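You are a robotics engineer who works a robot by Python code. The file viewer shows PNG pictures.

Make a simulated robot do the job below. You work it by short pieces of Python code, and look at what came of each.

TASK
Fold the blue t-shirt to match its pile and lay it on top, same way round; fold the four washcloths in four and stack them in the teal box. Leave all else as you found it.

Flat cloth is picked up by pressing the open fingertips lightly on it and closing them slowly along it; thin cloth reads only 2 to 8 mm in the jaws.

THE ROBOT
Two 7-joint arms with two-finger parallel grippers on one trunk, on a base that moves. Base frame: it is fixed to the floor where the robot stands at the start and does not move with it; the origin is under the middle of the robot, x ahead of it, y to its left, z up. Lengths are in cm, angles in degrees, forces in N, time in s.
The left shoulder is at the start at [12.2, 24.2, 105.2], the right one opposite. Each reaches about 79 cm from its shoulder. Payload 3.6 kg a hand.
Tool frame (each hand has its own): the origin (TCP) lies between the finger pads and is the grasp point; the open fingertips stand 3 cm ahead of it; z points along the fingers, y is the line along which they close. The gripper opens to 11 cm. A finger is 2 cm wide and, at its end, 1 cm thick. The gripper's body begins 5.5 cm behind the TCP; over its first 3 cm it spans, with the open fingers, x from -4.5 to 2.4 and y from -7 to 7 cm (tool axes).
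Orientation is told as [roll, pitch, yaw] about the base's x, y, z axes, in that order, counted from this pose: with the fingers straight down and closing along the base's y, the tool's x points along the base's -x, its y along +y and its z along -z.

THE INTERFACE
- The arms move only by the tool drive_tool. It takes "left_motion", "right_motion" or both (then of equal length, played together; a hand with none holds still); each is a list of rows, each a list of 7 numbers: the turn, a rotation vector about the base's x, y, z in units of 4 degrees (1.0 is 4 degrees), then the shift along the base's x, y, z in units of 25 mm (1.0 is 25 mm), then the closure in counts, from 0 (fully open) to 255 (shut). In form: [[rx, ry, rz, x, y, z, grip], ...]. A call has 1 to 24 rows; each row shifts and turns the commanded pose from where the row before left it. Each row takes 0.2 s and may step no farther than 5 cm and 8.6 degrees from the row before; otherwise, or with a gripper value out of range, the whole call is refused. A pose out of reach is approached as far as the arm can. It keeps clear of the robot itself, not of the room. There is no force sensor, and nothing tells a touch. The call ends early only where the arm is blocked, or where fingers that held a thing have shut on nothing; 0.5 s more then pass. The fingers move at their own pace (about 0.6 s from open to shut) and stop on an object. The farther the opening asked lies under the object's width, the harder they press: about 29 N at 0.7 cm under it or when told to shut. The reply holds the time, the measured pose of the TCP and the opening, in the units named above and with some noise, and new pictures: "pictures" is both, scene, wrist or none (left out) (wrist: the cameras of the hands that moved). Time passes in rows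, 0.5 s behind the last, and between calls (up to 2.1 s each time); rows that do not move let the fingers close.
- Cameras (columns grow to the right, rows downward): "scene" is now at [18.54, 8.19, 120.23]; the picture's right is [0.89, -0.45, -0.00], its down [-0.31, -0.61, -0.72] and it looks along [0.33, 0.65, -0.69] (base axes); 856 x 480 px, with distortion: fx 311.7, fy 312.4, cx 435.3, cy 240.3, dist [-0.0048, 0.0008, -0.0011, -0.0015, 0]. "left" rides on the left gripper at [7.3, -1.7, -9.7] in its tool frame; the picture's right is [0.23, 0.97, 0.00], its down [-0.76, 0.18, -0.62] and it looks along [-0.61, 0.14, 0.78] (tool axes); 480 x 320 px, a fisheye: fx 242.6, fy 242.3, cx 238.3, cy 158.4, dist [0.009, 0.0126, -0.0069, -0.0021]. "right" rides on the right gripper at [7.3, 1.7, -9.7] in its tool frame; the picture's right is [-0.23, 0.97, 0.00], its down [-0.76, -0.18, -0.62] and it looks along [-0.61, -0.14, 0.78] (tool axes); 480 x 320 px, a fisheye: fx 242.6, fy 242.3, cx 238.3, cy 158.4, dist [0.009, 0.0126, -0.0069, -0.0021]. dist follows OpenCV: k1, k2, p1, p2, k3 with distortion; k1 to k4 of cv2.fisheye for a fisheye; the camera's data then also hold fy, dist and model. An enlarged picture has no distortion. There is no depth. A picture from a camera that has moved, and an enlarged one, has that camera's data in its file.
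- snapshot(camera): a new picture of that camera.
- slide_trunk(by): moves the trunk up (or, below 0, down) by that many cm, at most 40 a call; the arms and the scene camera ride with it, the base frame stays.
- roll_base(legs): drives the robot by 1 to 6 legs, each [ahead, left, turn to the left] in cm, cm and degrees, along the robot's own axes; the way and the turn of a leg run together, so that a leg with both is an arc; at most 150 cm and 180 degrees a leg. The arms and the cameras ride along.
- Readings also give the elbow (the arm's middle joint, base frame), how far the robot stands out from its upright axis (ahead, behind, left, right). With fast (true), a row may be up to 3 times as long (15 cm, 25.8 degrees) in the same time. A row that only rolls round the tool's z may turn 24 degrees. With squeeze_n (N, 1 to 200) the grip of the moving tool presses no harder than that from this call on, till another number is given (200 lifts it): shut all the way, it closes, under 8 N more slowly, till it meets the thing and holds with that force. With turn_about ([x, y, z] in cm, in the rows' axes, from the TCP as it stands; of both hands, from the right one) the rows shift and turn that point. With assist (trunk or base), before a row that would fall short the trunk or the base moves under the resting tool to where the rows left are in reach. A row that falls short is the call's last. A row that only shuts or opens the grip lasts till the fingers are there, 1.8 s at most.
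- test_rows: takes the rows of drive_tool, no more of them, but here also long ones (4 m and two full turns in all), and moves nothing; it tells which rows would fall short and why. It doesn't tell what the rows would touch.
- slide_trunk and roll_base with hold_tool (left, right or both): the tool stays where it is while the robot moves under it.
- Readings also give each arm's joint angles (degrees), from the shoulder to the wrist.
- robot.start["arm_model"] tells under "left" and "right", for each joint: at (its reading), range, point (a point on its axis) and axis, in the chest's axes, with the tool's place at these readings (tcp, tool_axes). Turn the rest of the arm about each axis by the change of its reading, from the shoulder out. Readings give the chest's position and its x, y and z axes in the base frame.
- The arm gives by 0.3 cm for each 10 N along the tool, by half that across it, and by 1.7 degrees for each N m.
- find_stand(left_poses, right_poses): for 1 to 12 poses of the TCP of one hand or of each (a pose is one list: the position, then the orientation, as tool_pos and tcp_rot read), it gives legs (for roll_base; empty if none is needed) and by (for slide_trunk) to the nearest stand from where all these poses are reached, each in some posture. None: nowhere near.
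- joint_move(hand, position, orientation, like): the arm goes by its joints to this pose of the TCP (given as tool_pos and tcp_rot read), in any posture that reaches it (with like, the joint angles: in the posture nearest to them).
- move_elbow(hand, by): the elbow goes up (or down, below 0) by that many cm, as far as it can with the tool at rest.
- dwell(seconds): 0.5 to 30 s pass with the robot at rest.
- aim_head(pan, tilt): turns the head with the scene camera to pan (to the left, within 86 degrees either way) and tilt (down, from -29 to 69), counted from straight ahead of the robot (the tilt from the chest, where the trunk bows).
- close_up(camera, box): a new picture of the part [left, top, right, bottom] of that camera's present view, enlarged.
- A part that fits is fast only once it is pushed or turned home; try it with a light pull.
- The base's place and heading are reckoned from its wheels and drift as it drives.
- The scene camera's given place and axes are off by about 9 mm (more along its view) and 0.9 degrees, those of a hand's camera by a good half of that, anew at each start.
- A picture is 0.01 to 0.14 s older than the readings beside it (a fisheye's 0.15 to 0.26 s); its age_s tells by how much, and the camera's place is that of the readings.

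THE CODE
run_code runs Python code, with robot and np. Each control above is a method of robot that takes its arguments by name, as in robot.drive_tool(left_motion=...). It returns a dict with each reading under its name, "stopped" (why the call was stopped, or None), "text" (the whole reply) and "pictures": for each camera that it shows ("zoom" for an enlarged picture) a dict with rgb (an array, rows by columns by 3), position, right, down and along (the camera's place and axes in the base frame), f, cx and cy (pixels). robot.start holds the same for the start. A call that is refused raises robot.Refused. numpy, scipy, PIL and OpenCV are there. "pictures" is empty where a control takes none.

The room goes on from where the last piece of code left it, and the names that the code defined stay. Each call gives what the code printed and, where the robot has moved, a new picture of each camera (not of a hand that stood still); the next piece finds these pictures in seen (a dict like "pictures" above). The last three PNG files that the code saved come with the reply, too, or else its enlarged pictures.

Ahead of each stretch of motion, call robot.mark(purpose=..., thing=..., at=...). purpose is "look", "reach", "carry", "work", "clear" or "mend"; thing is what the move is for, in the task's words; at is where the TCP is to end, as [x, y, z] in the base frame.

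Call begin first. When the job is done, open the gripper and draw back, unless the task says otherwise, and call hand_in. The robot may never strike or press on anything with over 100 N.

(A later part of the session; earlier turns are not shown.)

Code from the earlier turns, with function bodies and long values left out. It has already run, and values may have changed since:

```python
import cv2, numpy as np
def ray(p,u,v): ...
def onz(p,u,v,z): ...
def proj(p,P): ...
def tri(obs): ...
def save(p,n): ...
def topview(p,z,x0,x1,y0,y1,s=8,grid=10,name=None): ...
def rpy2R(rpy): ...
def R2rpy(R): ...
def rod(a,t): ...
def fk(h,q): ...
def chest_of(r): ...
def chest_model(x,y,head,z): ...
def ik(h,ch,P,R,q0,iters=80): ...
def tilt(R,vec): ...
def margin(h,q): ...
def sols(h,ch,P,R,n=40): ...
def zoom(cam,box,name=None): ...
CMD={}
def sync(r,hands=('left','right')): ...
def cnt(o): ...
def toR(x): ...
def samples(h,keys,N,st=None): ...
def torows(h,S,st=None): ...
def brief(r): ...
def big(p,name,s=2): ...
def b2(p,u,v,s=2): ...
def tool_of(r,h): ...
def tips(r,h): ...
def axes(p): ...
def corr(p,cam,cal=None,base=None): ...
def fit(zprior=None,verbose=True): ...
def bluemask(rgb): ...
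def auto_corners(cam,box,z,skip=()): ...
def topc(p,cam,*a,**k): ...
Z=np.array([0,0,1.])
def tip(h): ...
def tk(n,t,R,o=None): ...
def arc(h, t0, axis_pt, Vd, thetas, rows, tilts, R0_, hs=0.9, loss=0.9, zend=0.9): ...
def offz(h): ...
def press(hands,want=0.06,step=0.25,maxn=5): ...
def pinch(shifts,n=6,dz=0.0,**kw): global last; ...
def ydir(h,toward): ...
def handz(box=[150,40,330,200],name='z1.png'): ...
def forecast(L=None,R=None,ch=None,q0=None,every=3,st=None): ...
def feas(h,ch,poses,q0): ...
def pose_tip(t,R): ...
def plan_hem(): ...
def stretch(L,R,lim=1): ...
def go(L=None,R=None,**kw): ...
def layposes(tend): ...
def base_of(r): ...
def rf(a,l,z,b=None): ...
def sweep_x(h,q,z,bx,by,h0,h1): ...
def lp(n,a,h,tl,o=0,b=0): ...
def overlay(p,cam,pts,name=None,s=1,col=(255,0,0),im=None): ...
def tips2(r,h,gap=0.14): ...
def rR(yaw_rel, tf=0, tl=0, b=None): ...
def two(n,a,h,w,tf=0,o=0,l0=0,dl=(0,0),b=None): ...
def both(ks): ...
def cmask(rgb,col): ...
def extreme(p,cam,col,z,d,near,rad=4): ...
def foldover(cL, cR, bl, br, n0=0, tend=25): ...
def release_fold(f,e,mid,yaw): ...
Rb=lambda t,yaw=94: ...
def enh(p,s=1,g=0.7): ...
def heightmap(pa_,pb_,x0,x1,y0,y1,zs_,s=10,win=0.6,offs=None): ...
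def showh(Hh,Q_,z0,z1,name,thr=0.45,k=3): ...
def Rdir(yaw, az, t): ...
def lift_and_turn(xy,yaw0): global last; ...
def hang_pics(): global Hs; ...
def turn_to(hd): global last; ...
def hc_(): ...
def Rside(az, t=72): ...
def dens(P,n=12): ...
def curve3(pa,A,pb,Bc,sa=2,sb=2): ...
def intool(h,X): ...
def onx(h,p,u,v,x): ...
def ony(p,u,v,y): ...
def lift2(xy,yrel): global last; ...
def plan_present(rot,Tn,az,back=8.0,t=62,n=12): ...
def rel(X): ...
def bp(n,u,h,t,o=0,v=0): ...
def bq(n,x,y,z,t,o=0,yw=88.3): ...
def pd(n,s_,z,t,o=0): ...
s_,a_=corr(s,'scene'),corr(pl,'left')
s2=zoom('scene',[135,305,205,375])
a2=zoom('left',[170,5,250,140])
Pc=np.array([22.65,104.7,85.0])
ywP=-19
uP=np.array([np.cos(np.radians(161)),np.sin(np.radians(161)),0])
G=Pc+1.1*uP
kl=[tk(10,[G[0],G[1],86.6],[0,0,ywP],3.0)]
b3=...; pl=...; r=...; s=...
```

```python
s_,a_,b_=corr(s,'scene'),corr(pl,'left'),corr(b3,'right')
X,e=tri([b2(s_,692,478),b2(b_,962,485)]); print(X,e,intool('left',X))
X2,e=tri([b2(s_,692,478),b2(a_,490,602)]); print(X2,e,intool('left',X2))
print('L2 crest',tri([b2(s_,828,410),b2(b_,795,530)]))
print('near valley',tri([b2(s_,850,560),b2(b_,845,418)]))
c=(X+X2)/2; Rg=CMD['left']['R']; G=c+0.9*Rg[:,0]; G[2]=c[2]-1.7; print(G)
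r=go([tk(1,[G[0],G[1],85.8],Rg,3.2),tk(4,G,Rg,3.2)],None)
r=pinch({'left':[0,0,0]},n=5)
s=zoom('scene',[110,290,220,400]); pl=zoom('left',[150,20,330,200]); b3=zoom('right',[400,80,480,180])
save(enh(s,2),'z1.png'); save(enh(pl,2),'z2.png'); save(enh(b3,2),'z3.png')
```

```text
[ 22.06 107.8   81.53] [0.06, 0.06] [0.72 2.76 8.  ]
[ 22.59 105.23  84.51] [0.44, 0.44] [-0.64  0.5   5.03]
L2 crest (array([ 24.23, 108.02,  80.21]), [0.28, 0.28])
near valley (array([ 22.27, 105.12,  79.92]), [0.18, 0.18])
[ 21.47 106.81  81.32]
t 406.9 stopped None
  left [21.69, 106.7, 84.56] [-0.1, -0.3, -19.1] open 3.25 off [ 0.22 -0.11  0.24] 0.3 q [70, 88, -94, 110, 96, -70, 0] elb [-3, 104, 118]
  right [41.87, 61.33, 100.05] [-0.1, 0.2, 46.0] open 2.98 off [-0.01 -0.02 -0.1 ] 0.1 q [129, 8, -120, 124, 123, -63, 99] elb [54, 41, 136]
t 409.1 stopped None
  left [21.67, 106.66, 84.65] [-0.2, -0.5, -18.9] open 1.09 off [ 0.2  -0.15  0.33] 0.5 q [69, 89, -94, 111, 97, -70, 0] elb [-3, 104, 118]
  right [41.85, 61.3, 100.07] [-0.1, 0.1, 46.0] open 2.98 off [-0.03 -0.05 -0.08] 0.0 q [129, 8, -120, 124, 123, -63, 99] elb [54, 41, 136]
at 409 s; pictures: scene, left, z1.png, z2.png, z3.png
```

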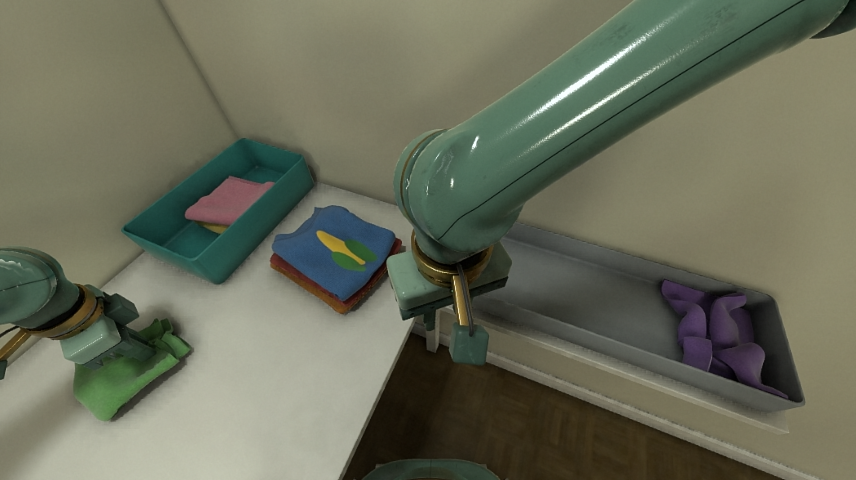

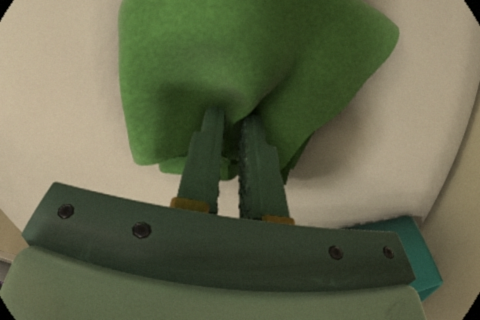

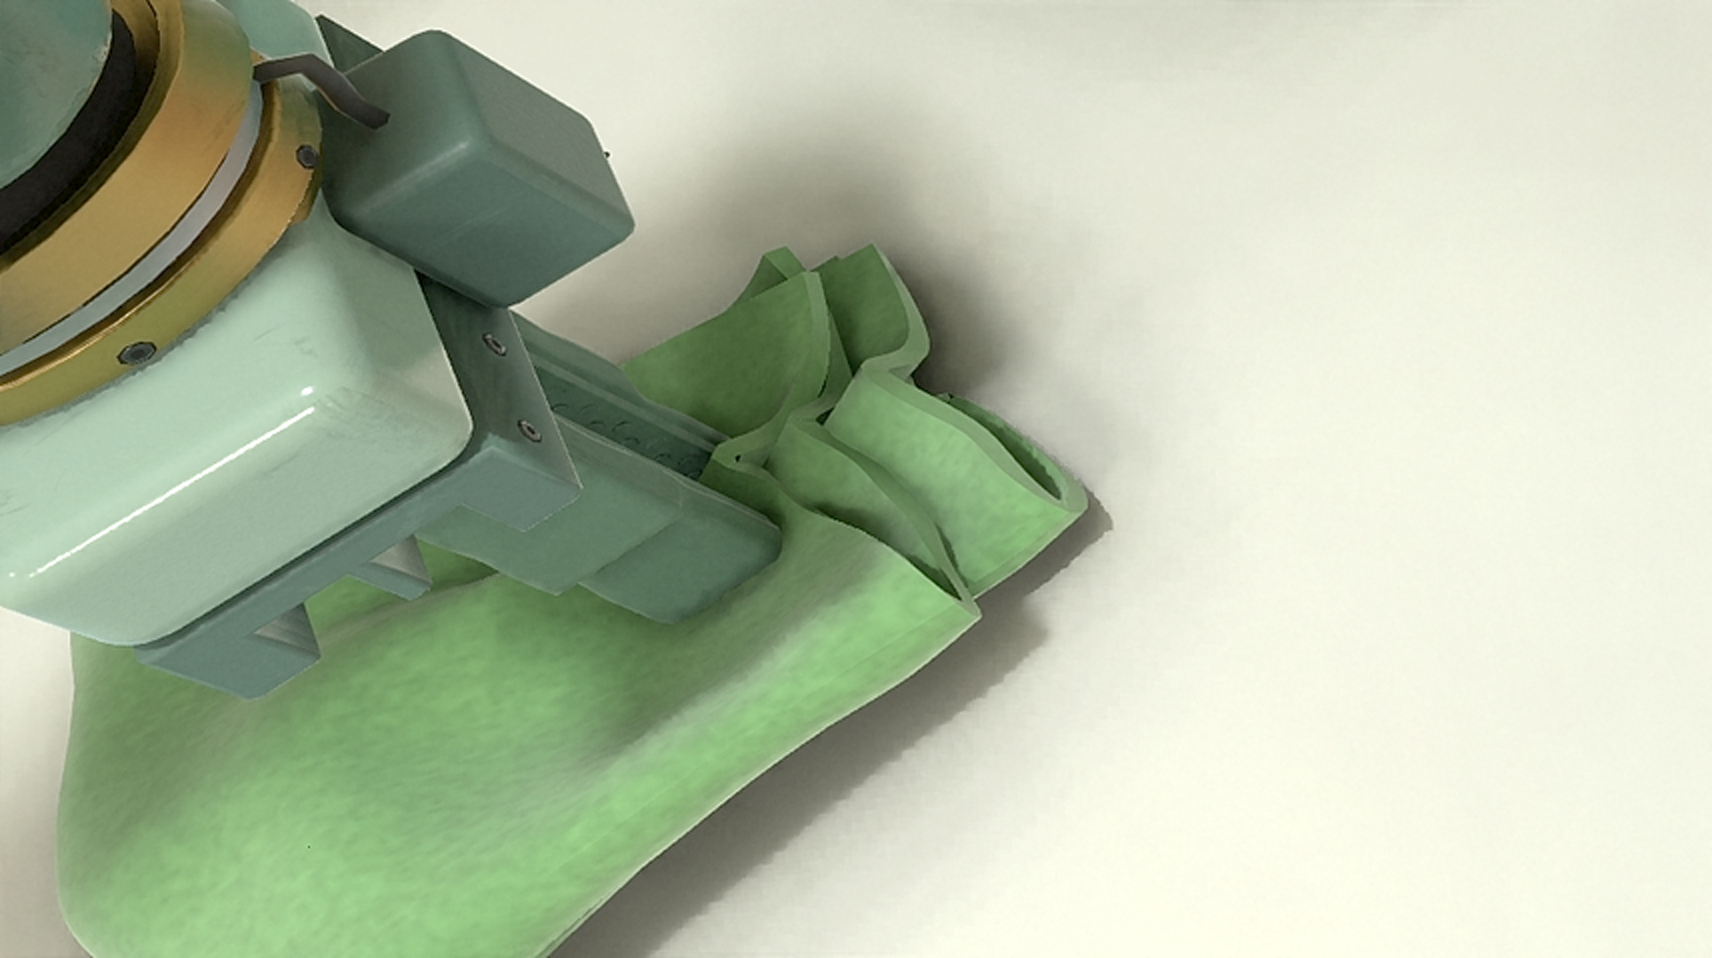

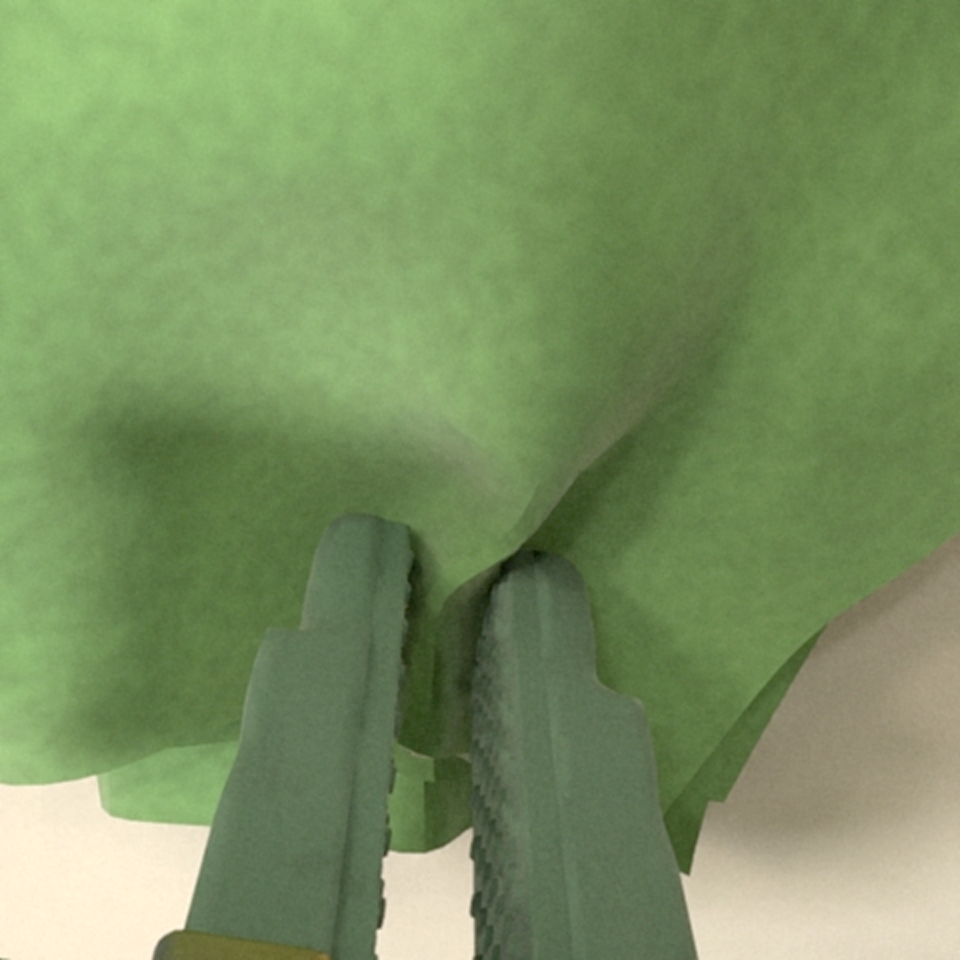

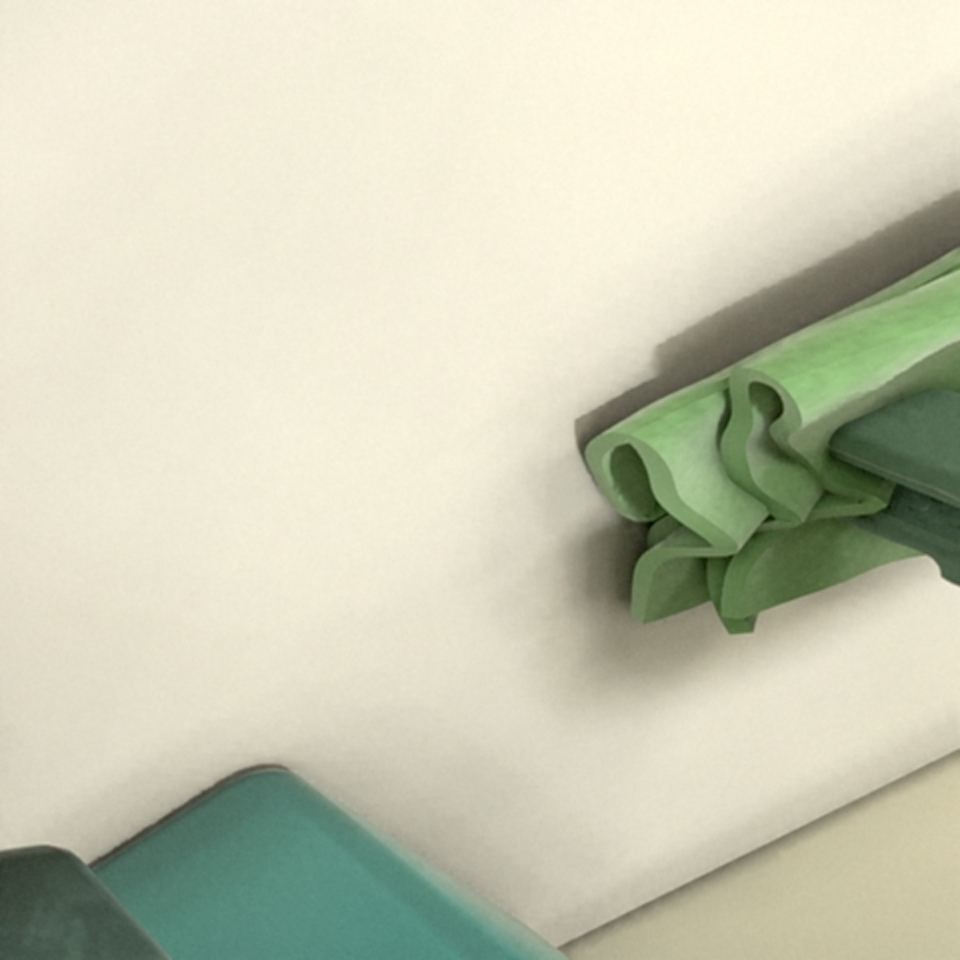

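```python
t0=tip('left'); Rg=CMD['left']['R']; G=t0+np.array([0,0,1.55])-0.3*Rg[:,0]
r=go([tk(1,t0+0.3*Z,Rg,2.0),tk(3,G,Rg,2.0)],None)
r=pinch({'left':[0,0,0]},n=3)
s=zoom('scene',[110,290,220,400]); pl=zoom('left',[150,20,330,200]); b3=zoom('right',[400,80,480,180])
save(enh(s,2),'z1.png'); save(enh(pl,2),'z2.png'); save(enh(b3,2),'z3.png')
```

```text
t 410.1 stopped None
  left [21.94, 106.66, 85.8] [-0.2, -0.5, -18.9] open 1.99 off [ 0.18 -0.05 -0.07] 0.5 q [70, 89, -93, 112, 98, -73, 1] elb [-3, 104, 119]
  right [41.89, 61.37, 100.08] [-0.1, 0.2, 46.0] open 2.98 off [ 0.01  0.02 -0.07] 0.1 q [129, 8, -120, 124, 123, -63, 99] elb [54, 41, 136]
t 411.5 stopped None
  left [21.96, 106.67, 85.79] [-0.3, -0.5, -18.9] open 0.39 off [ 0.2  -0.04 -0.08] 0.6 q [70, 89, -93, 112, 98, -73, 1] elb [-3, 104, 119]
  right [41.89, 61.38, 100.06] [-0.1, 0.2, 46.0] open 2.98 off [ 0.01  0.03 -0.09] 0.1 q [129, 8, -120, 124, 123, -63, 99] elb [54, 41, 136]
at 412 s; pictures: scene, left, z1.png, z2.png, z3.png
```

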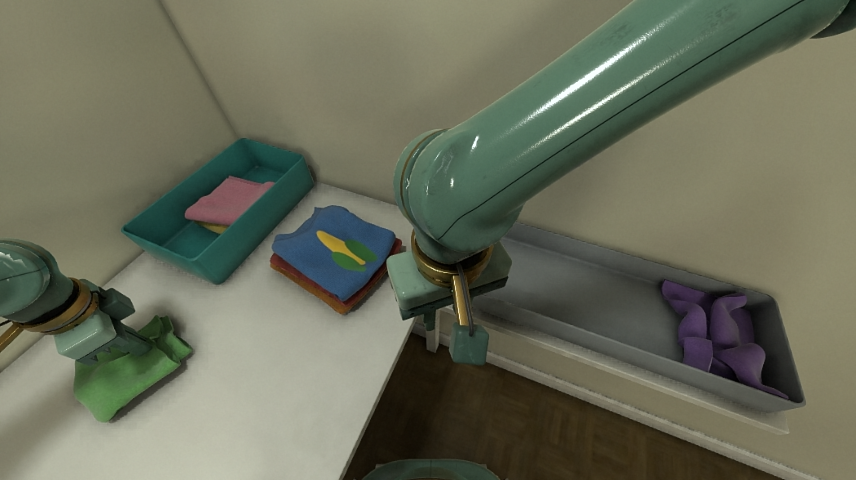

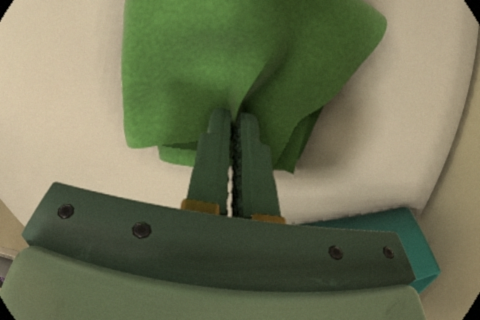

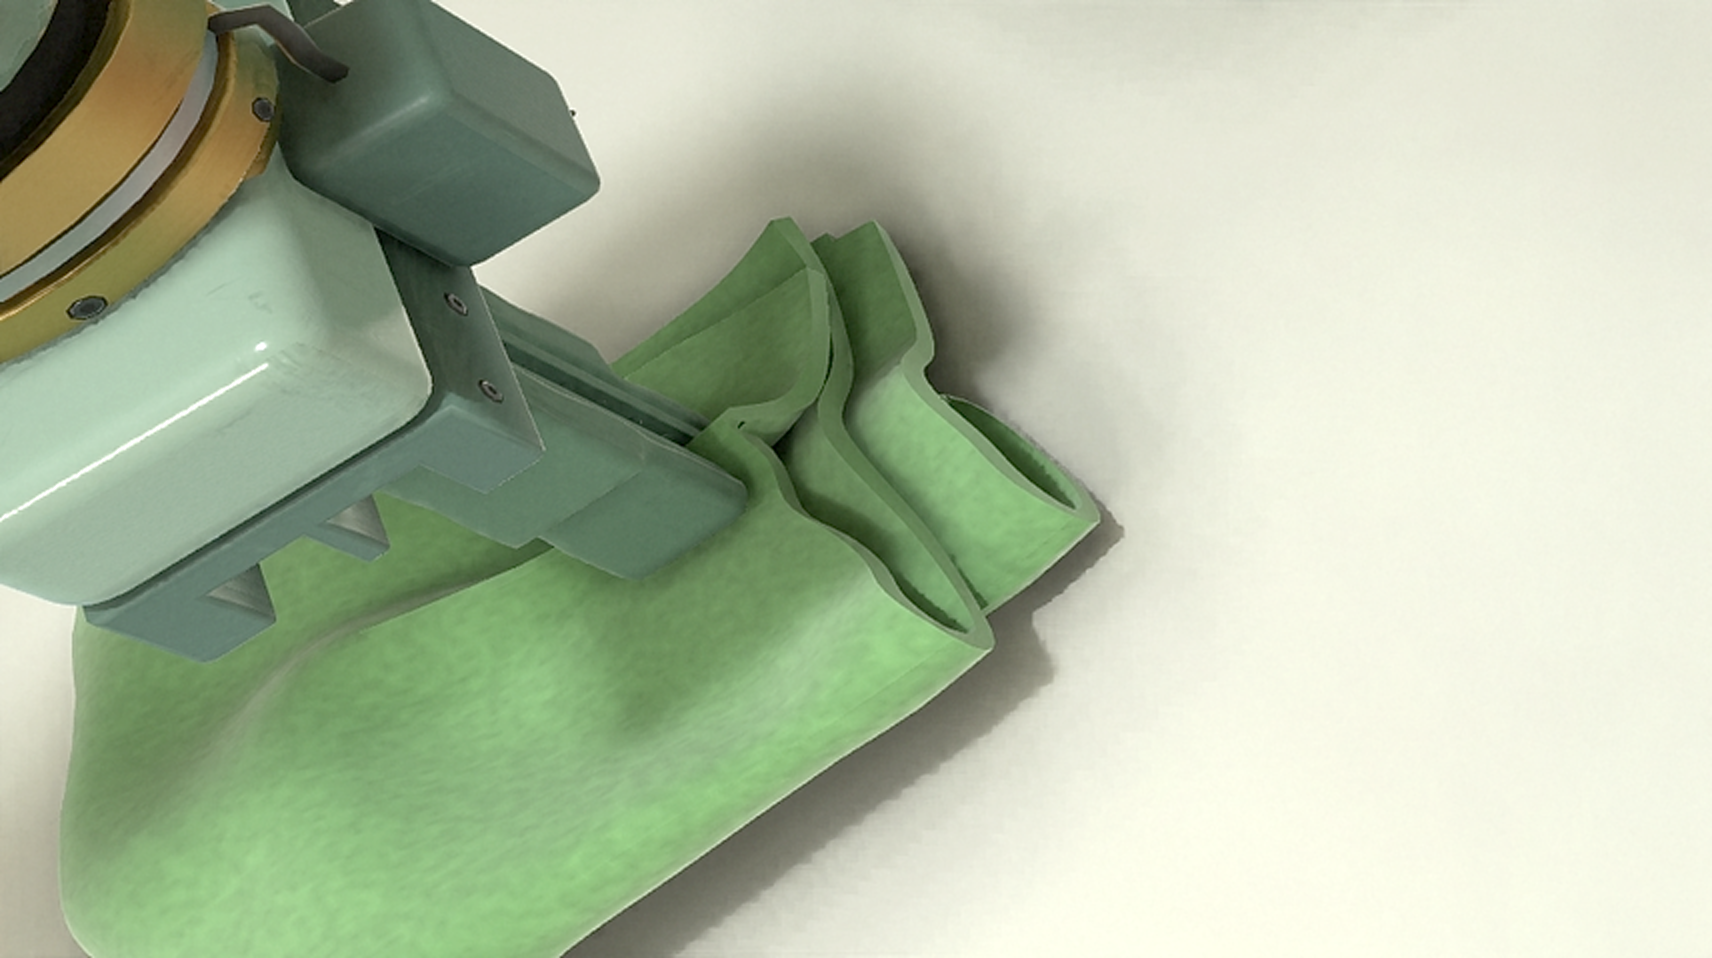

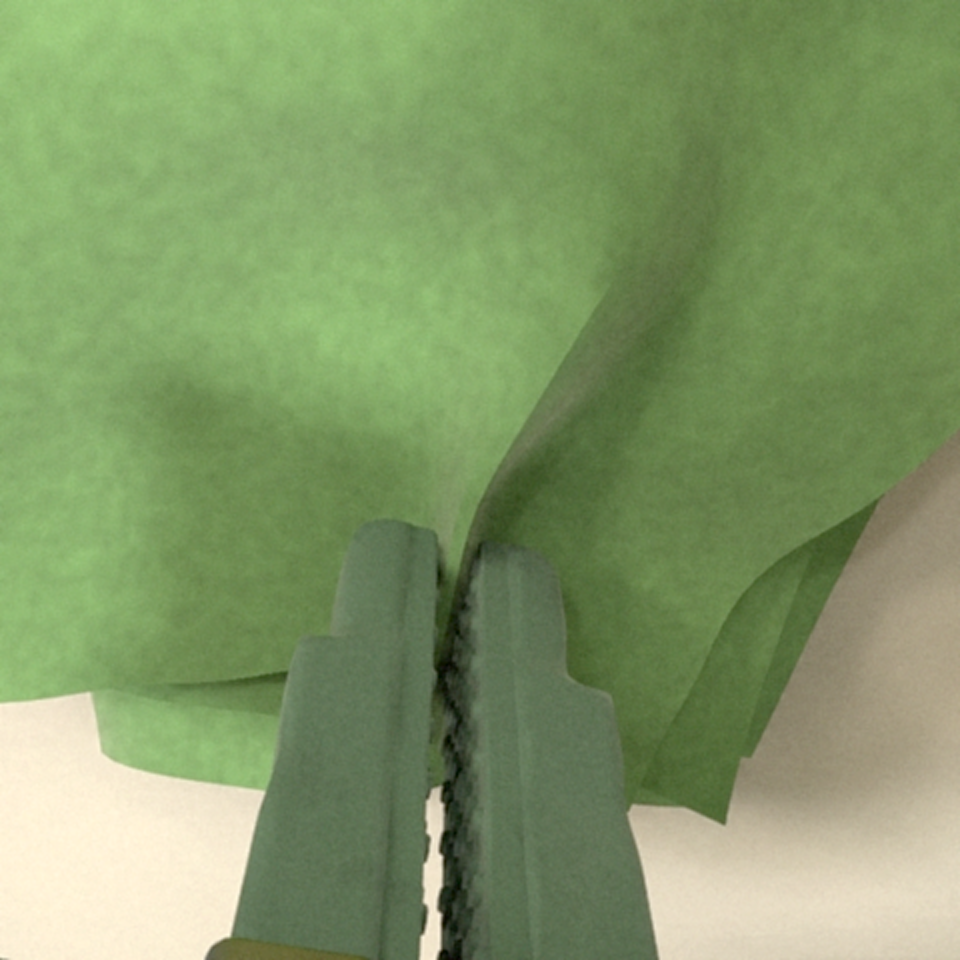

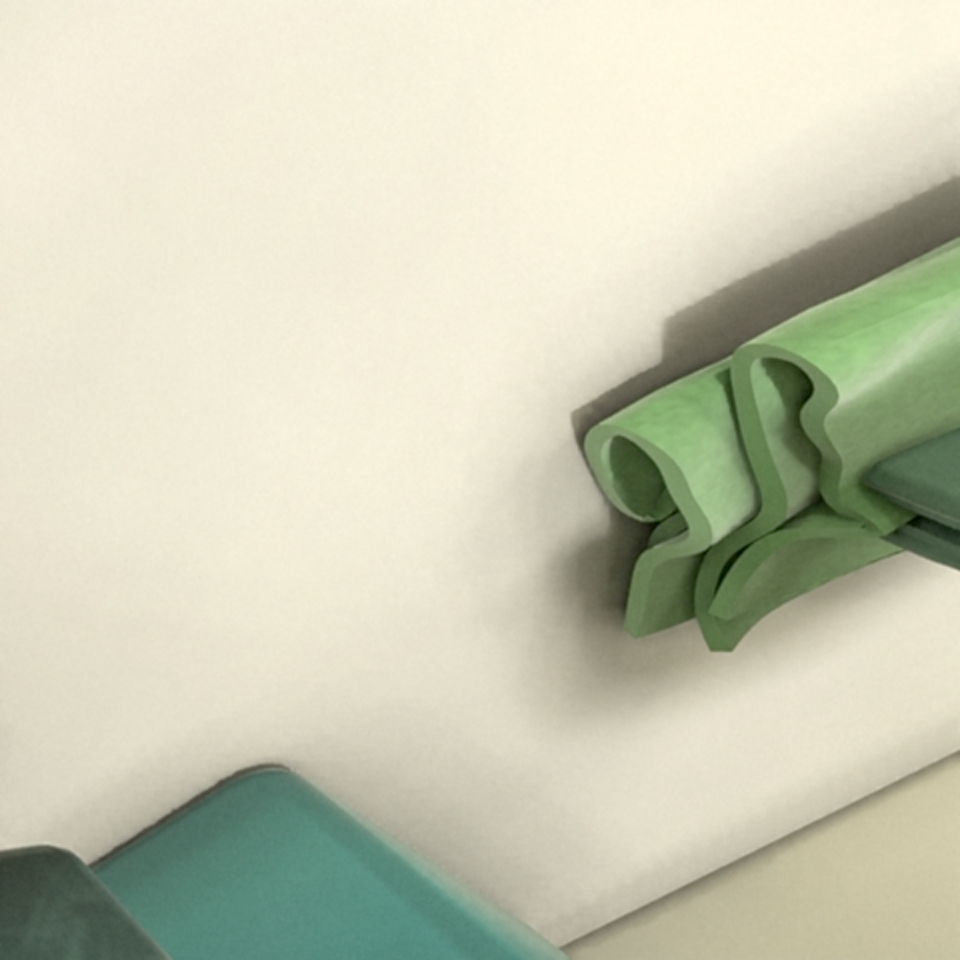

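```python
t0=tip('left'); Rg=CMD['left']['R']
robot.mark(purpose='mend',thing='green washcloth (lift it open)',at=[float(v) for v in rf(42,16,131)])
r=go([tk(3,t0+[0,-0.5,3],Rg,0),tk(9,[23,103,100],Rg,0)],None)
if r['left_opening']>0.2:
    r=robot.slide_trunk(by=10); last=r; sync(r); brief(r)
    kl=[tk(5,[25,100,121],Rg,0),tk(13,rf(42,17,128),rR(-50),0)]
    q=forecast(kl,None,every=4); r=go(kl,None,test=True)
    b0=base_of(last); print(sweep_x('right',last['right_joint angles'],130.3,b0[0],b0[1],b0[2],97))
    ps=robot.snapshot(camera='scene')['pictures']['scene']; save(enh(ps,2),'z1.png')
```

```text
t 414.1 stopped None
  left [23.21, 102.99, 102.92] [-0.4, -0.6, -18.9] open 0.39 off [ 0.21 -0.01 -0.08] 0.7 q [85, 95, -74, 126, 130, -112, 22] elb [-6, 103, 121]
  right [41.89, 61.38, 100.06] [-0.1, 0.2, 46.0] open 2.98 off [ 0.01  0.03 -0.09] 0.1 q [130, 9, -120, 125, 124, -63, 99] elb [54, 41, 135]
t 415.9 stopped None
  left [23.29, 102.98, 112.82] [-0.4, -0.5, -18.7] open 0.39 off [0. 0. 0.] 0.0 q [45, 91, -39, 121, 129, -112, 23] elb [-6, 103, 131]
  right [41.86, 61.45, 109.92] [-0.3, -0.1, 46.0] open 2.98 off [0. 0. 0.] 0.0 q [125, 8, -122, 120, 125, -63, 94] elb [52, 40, 145]
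left 4 [  64   81  -36  120  160 -149   55] err 0.0 elbow [ -2. 104. 129.]
left 8 [ 123   66  -93  116  162 -134   56] err 0.0 elbow [  6. 104. 138.]
left 12 [ 122   40  -91  101  161 -128   60] err 0.0 elbow [ 18.  99. 143.]
left 13 [ 122   38  -91  100  161 -128   60] err 0.0 elbow [ 19.  99. 143.]
left elbow max x 18.8 min z 129.1
left max step 4.33 max turn 0.7
every row is in reach
59.86980892259557
at 416 s; pictures: scene, right, left, z1.png
```

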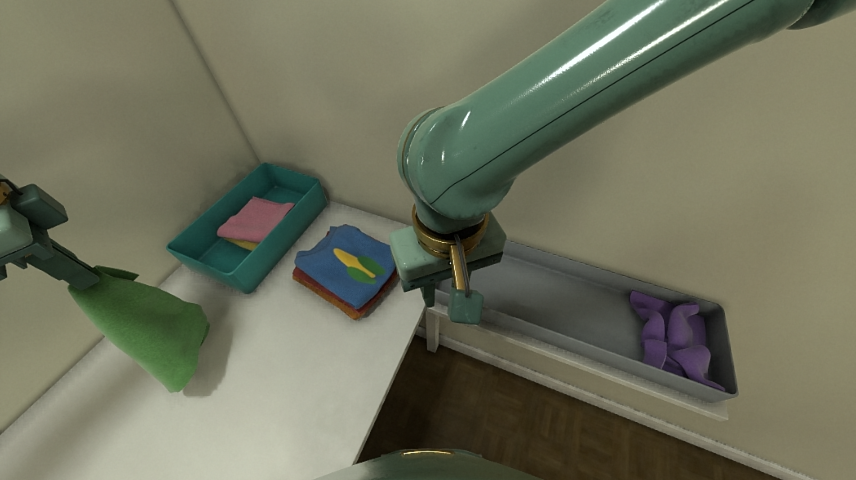

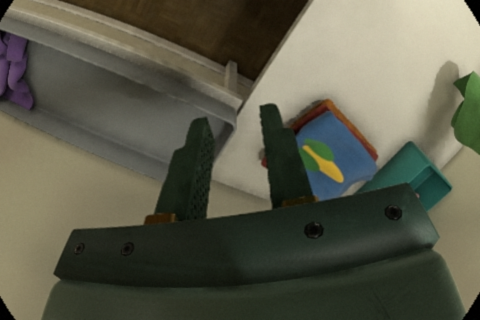

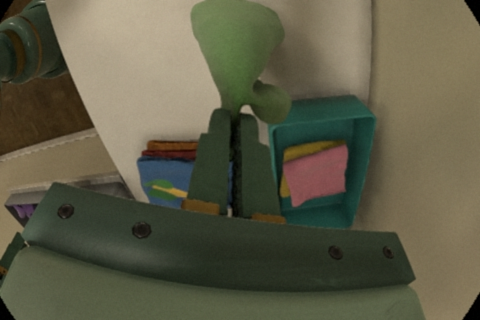

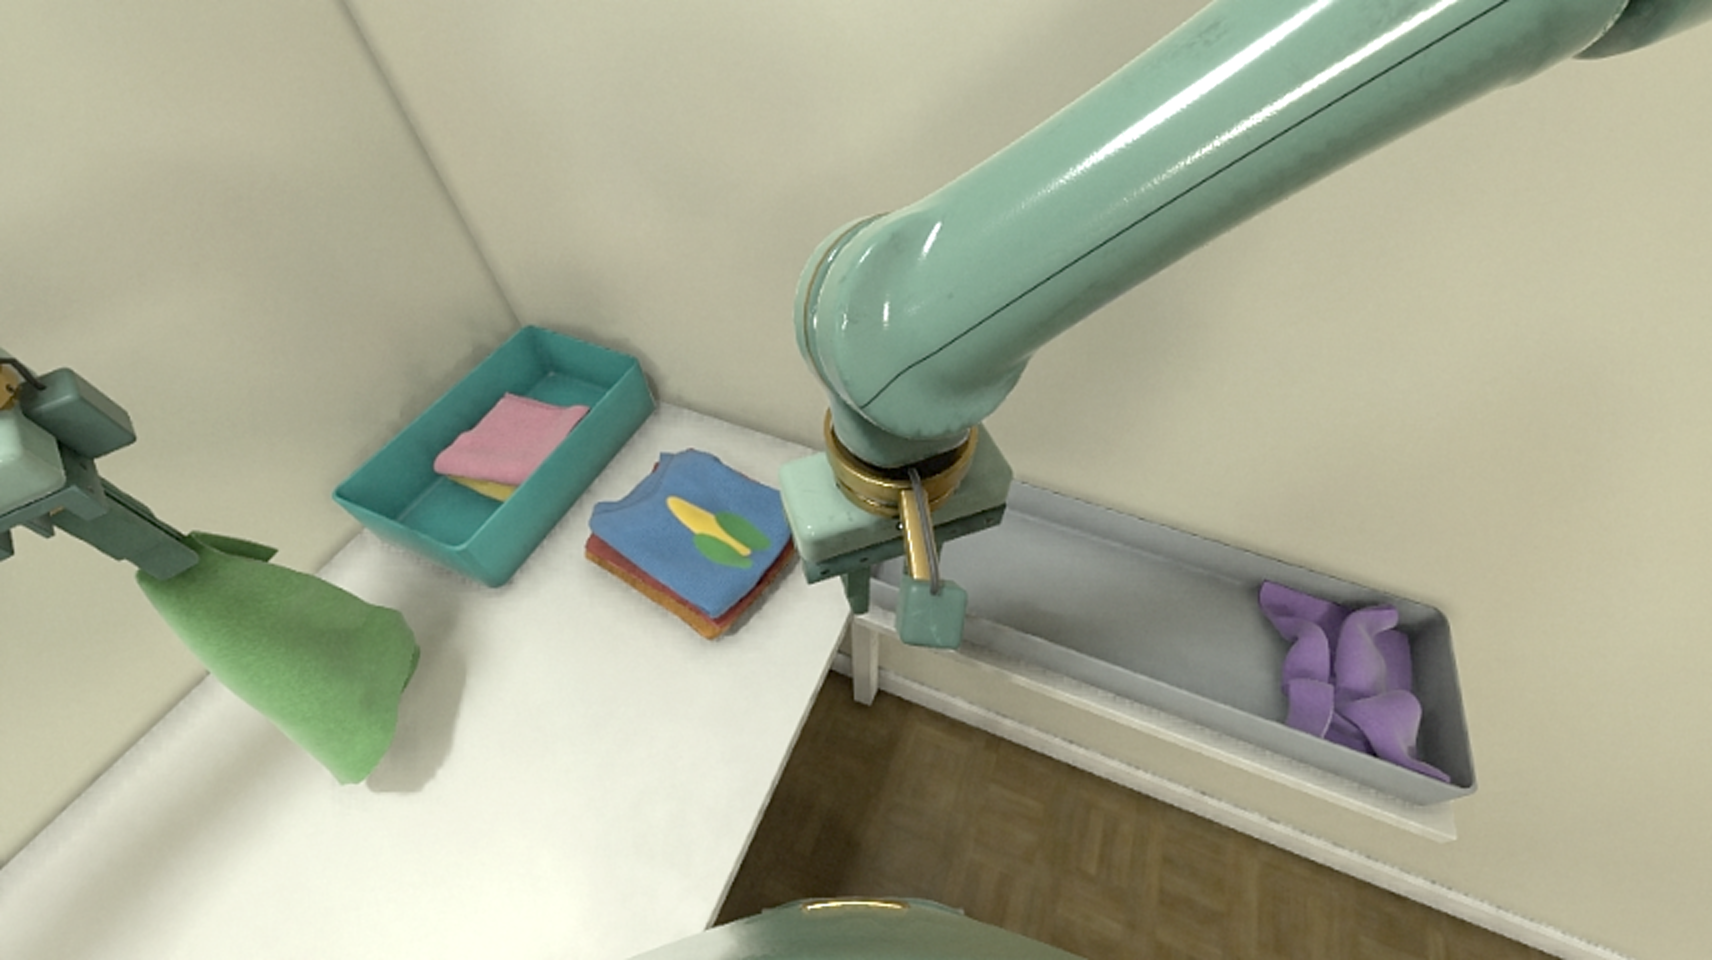

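```python
kl=[tk(4,[26,98,119],Rg,0),tk(9,rf(38,25,124),rR(-50),0)]
q=forecast(kl,None,every=3); r=go(kl,None,test=True)
if 'every row is in reach' in r['text']:
    r=go(kl,None)
    if r['left_opening']>0.2:
        turn_to(92.5)
        Hs=dict(scene=zoom('scene',[150,100,400,350]),left=zoom('left',[140,0,340,170]),right=zoom('right',[330,20,480,220]))
        save(enh(Hs['scene'],2),'z1.png'); save(enh(Hs['left'],2),'z2.png'); save(enh(Hs['right'],2),'z3.png')
```

```text
left 3 [  59   81  -35  123  153 -142   52] err 0.0 elbow [ -2. 104. 129.]
left 6 [ 102   69  -72  121  162 -142   64] err 0.0 elbow [  5. 105. 133.]
left 9 [ 109   56  -78  115  162 -139   67] err 0.0 elbow [ 12. 103. 136.]
left elbow max x 12.2 min z 128.5
left max step 3.59 max turn 1.2
every row is in reach
t 420.5 stopped None
  left [35.1, 88.99, 127.08] [0.4, 0.3, -24.0] open 0.39 off [-0.12 -0.07  0.08] 0.5 q [112, 56, -81, 116, 161, -136, 65] elb [12, 103, 137]
  right [41.82, 61.41, 110.07] [-0.3, -0.2, 46.0] open 2.98 off [-0.04 -0.04  0.15] 0.1 q [125, 8, -122, 120, 125, -63, 94] elb [52, 40, 146]
[11.82, 49.73, 93.9] None 0.37 2.98
at 424 s; pictures: scene, right, left, z1.png, z2.png, z3.png
```

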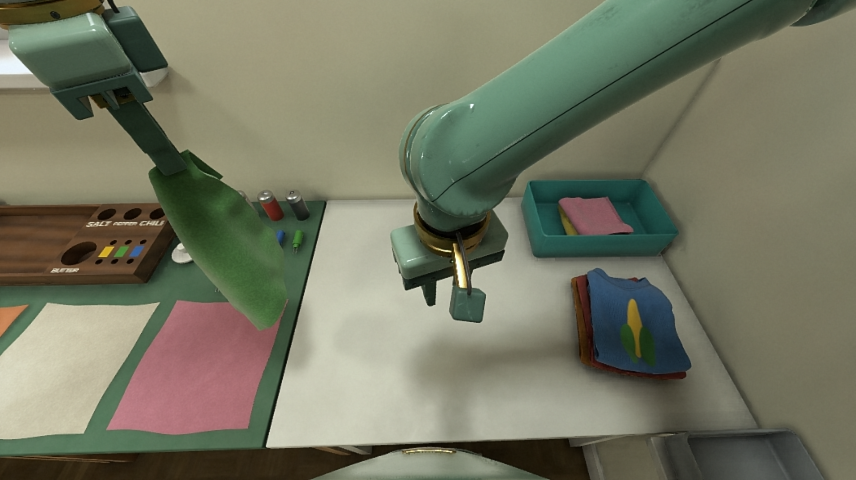

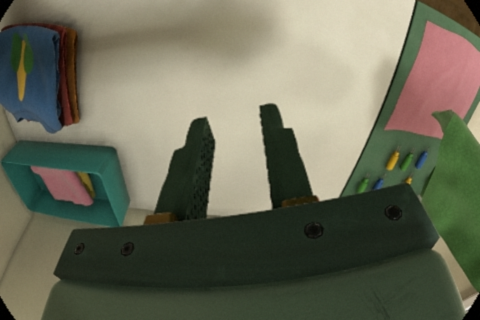

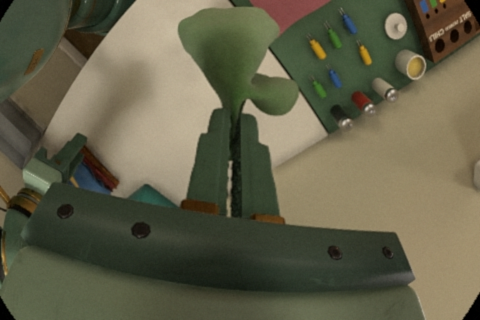

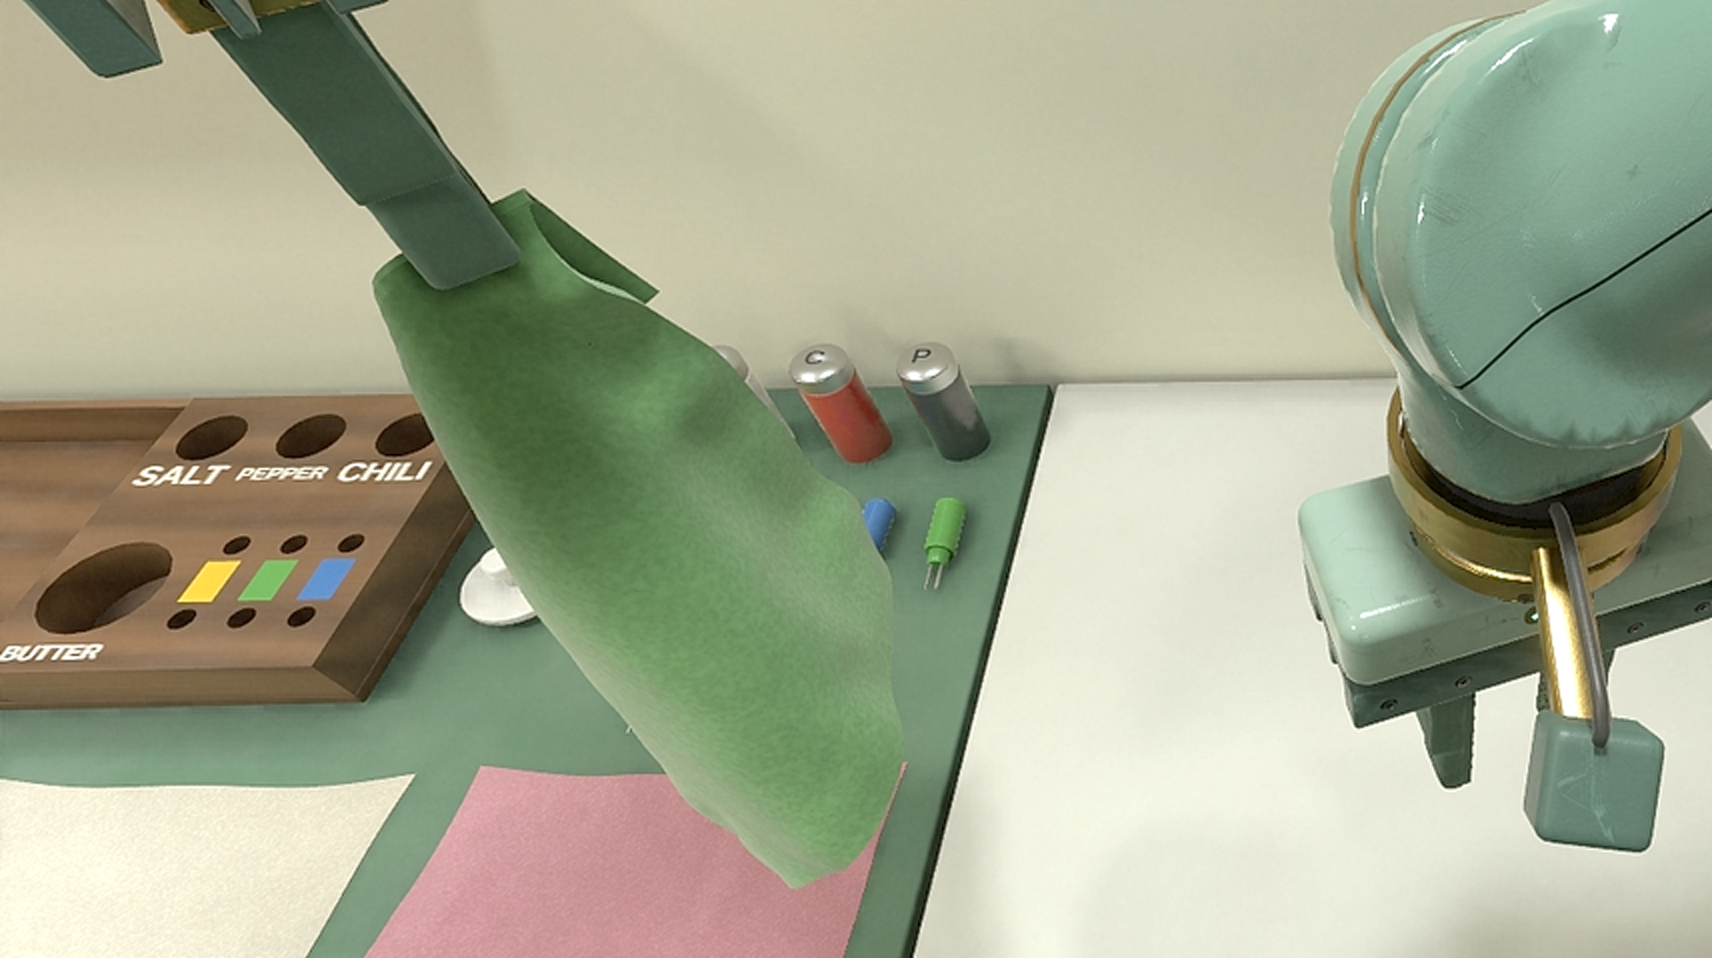

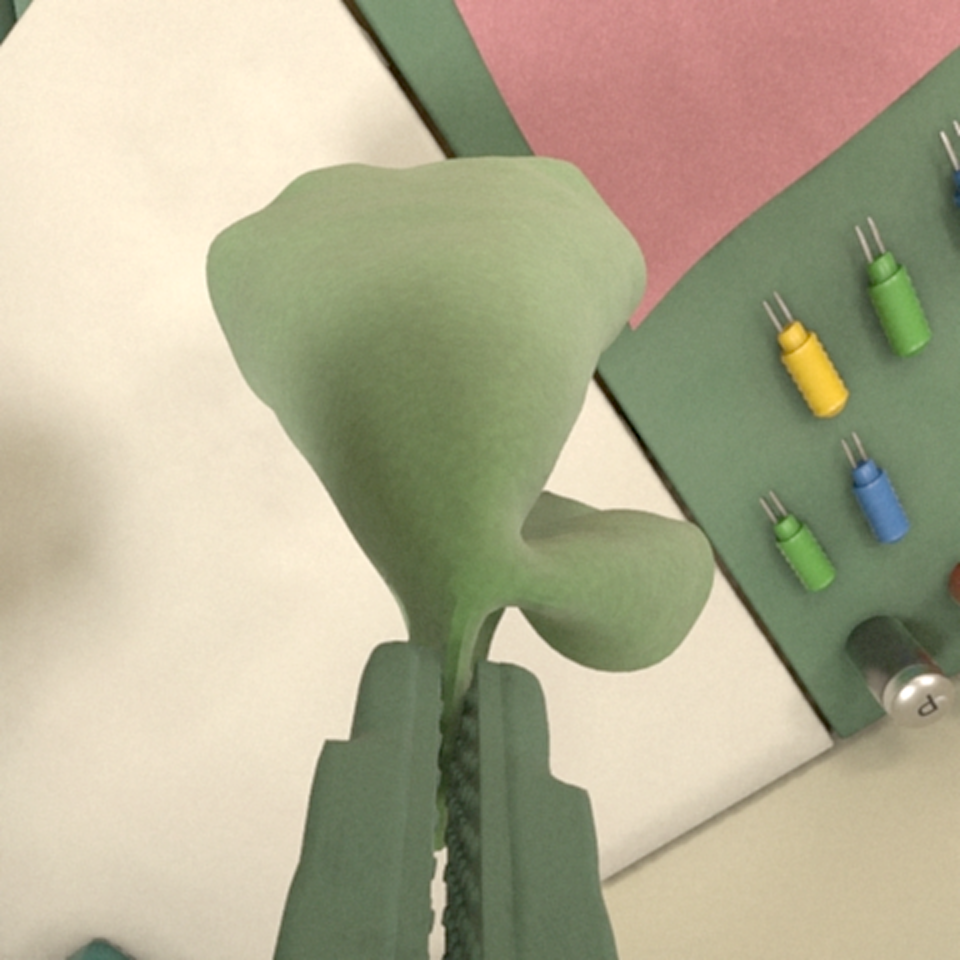

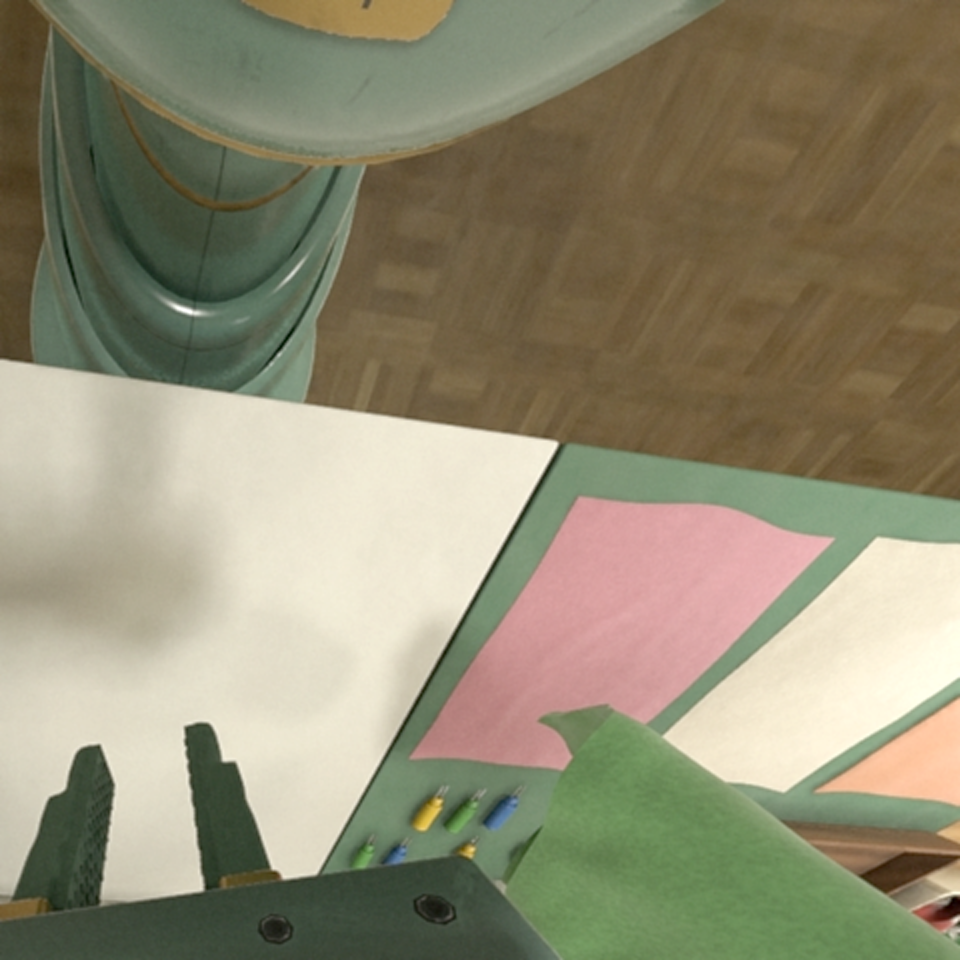

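```python
kl=[tk(14,rf(42,6,128),rR(-108),0)]
kr=[tk(5,rf(35,-14,107),rR(45,0,20),2.6),tk(14,rf(40,-11,110),rR(90,0,58),2.6)]
q=forecast(kl,kr,every=5); r=go(kl,kr,test=True)
if 'every row is in reach' in r['text']:
    robot.mark(purpose='mend',thing='green washcloth (take a corner anew)',at=[float(v) for v in rf(42,0,109)])
    r=go(kl,kr)
    Hs=dict(scene=zoom('scene',[300,90,540,330]),left=zoom('left',[140,0,340,170]),right=zoom('right',[130,0,350,230]))
    save(enh(Hs['scene'],2),'z1.png'); save(enh(Hs['left'],2),'z2.png'); save(enh(Hs['right'],2),'z3.png')
```

```text
left 5 [ 110   45  -78  111  162 -138   53] err 0.0 elbow [-34.  74. 138.]
left 10 [ 110   27  -75   98  162 -140   36] err 0.0 elbow [-26.  79. 139.]
left 14 [ 109   19  -74   91  162 -142   25] err 0.0 elbow [-22.  81. 139.]
left elbow max x -21.8 min z 136.9
right 5 [ 117   50 -123  130  115  -59   42] err 0.0 elbow [ 57.  78. 138.]
right 10 [ 100   62 -109  123  122  -44  -13] err 0.0 elbow [ 61.  75. 131.]
right 14 [ 85  63 -96 115 144 -46 -53] err 0.0 elbow [ 61.  74. 127.]
right elbow max x 61.1 min z 127.5
left max step 2.12 max turn 5.2
right max step 3.7 max turn 7.5
every row is in reach
t 430.0 stopped None
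  left [2.89, 91.18, 131.1] [-0.2, 0.0, -13.9] open 0.37 off [-0.09 -0.04  0.1 ] 0.3 q [114, 20, -80, 91, 161, -135, 18] elb [-22, 80, 141]
  right [22.61, 90.56, 111.62] [-0.1, -58.0, -176.2] open 2.69 off [-0.    0.    0.03] 0.2 q [84, 63, -95, 116, 143, -46, -52] elb [61, 74, 127]
at 430 s; pictures: scene, right, left, z1.png, z2.png, z3.png
```

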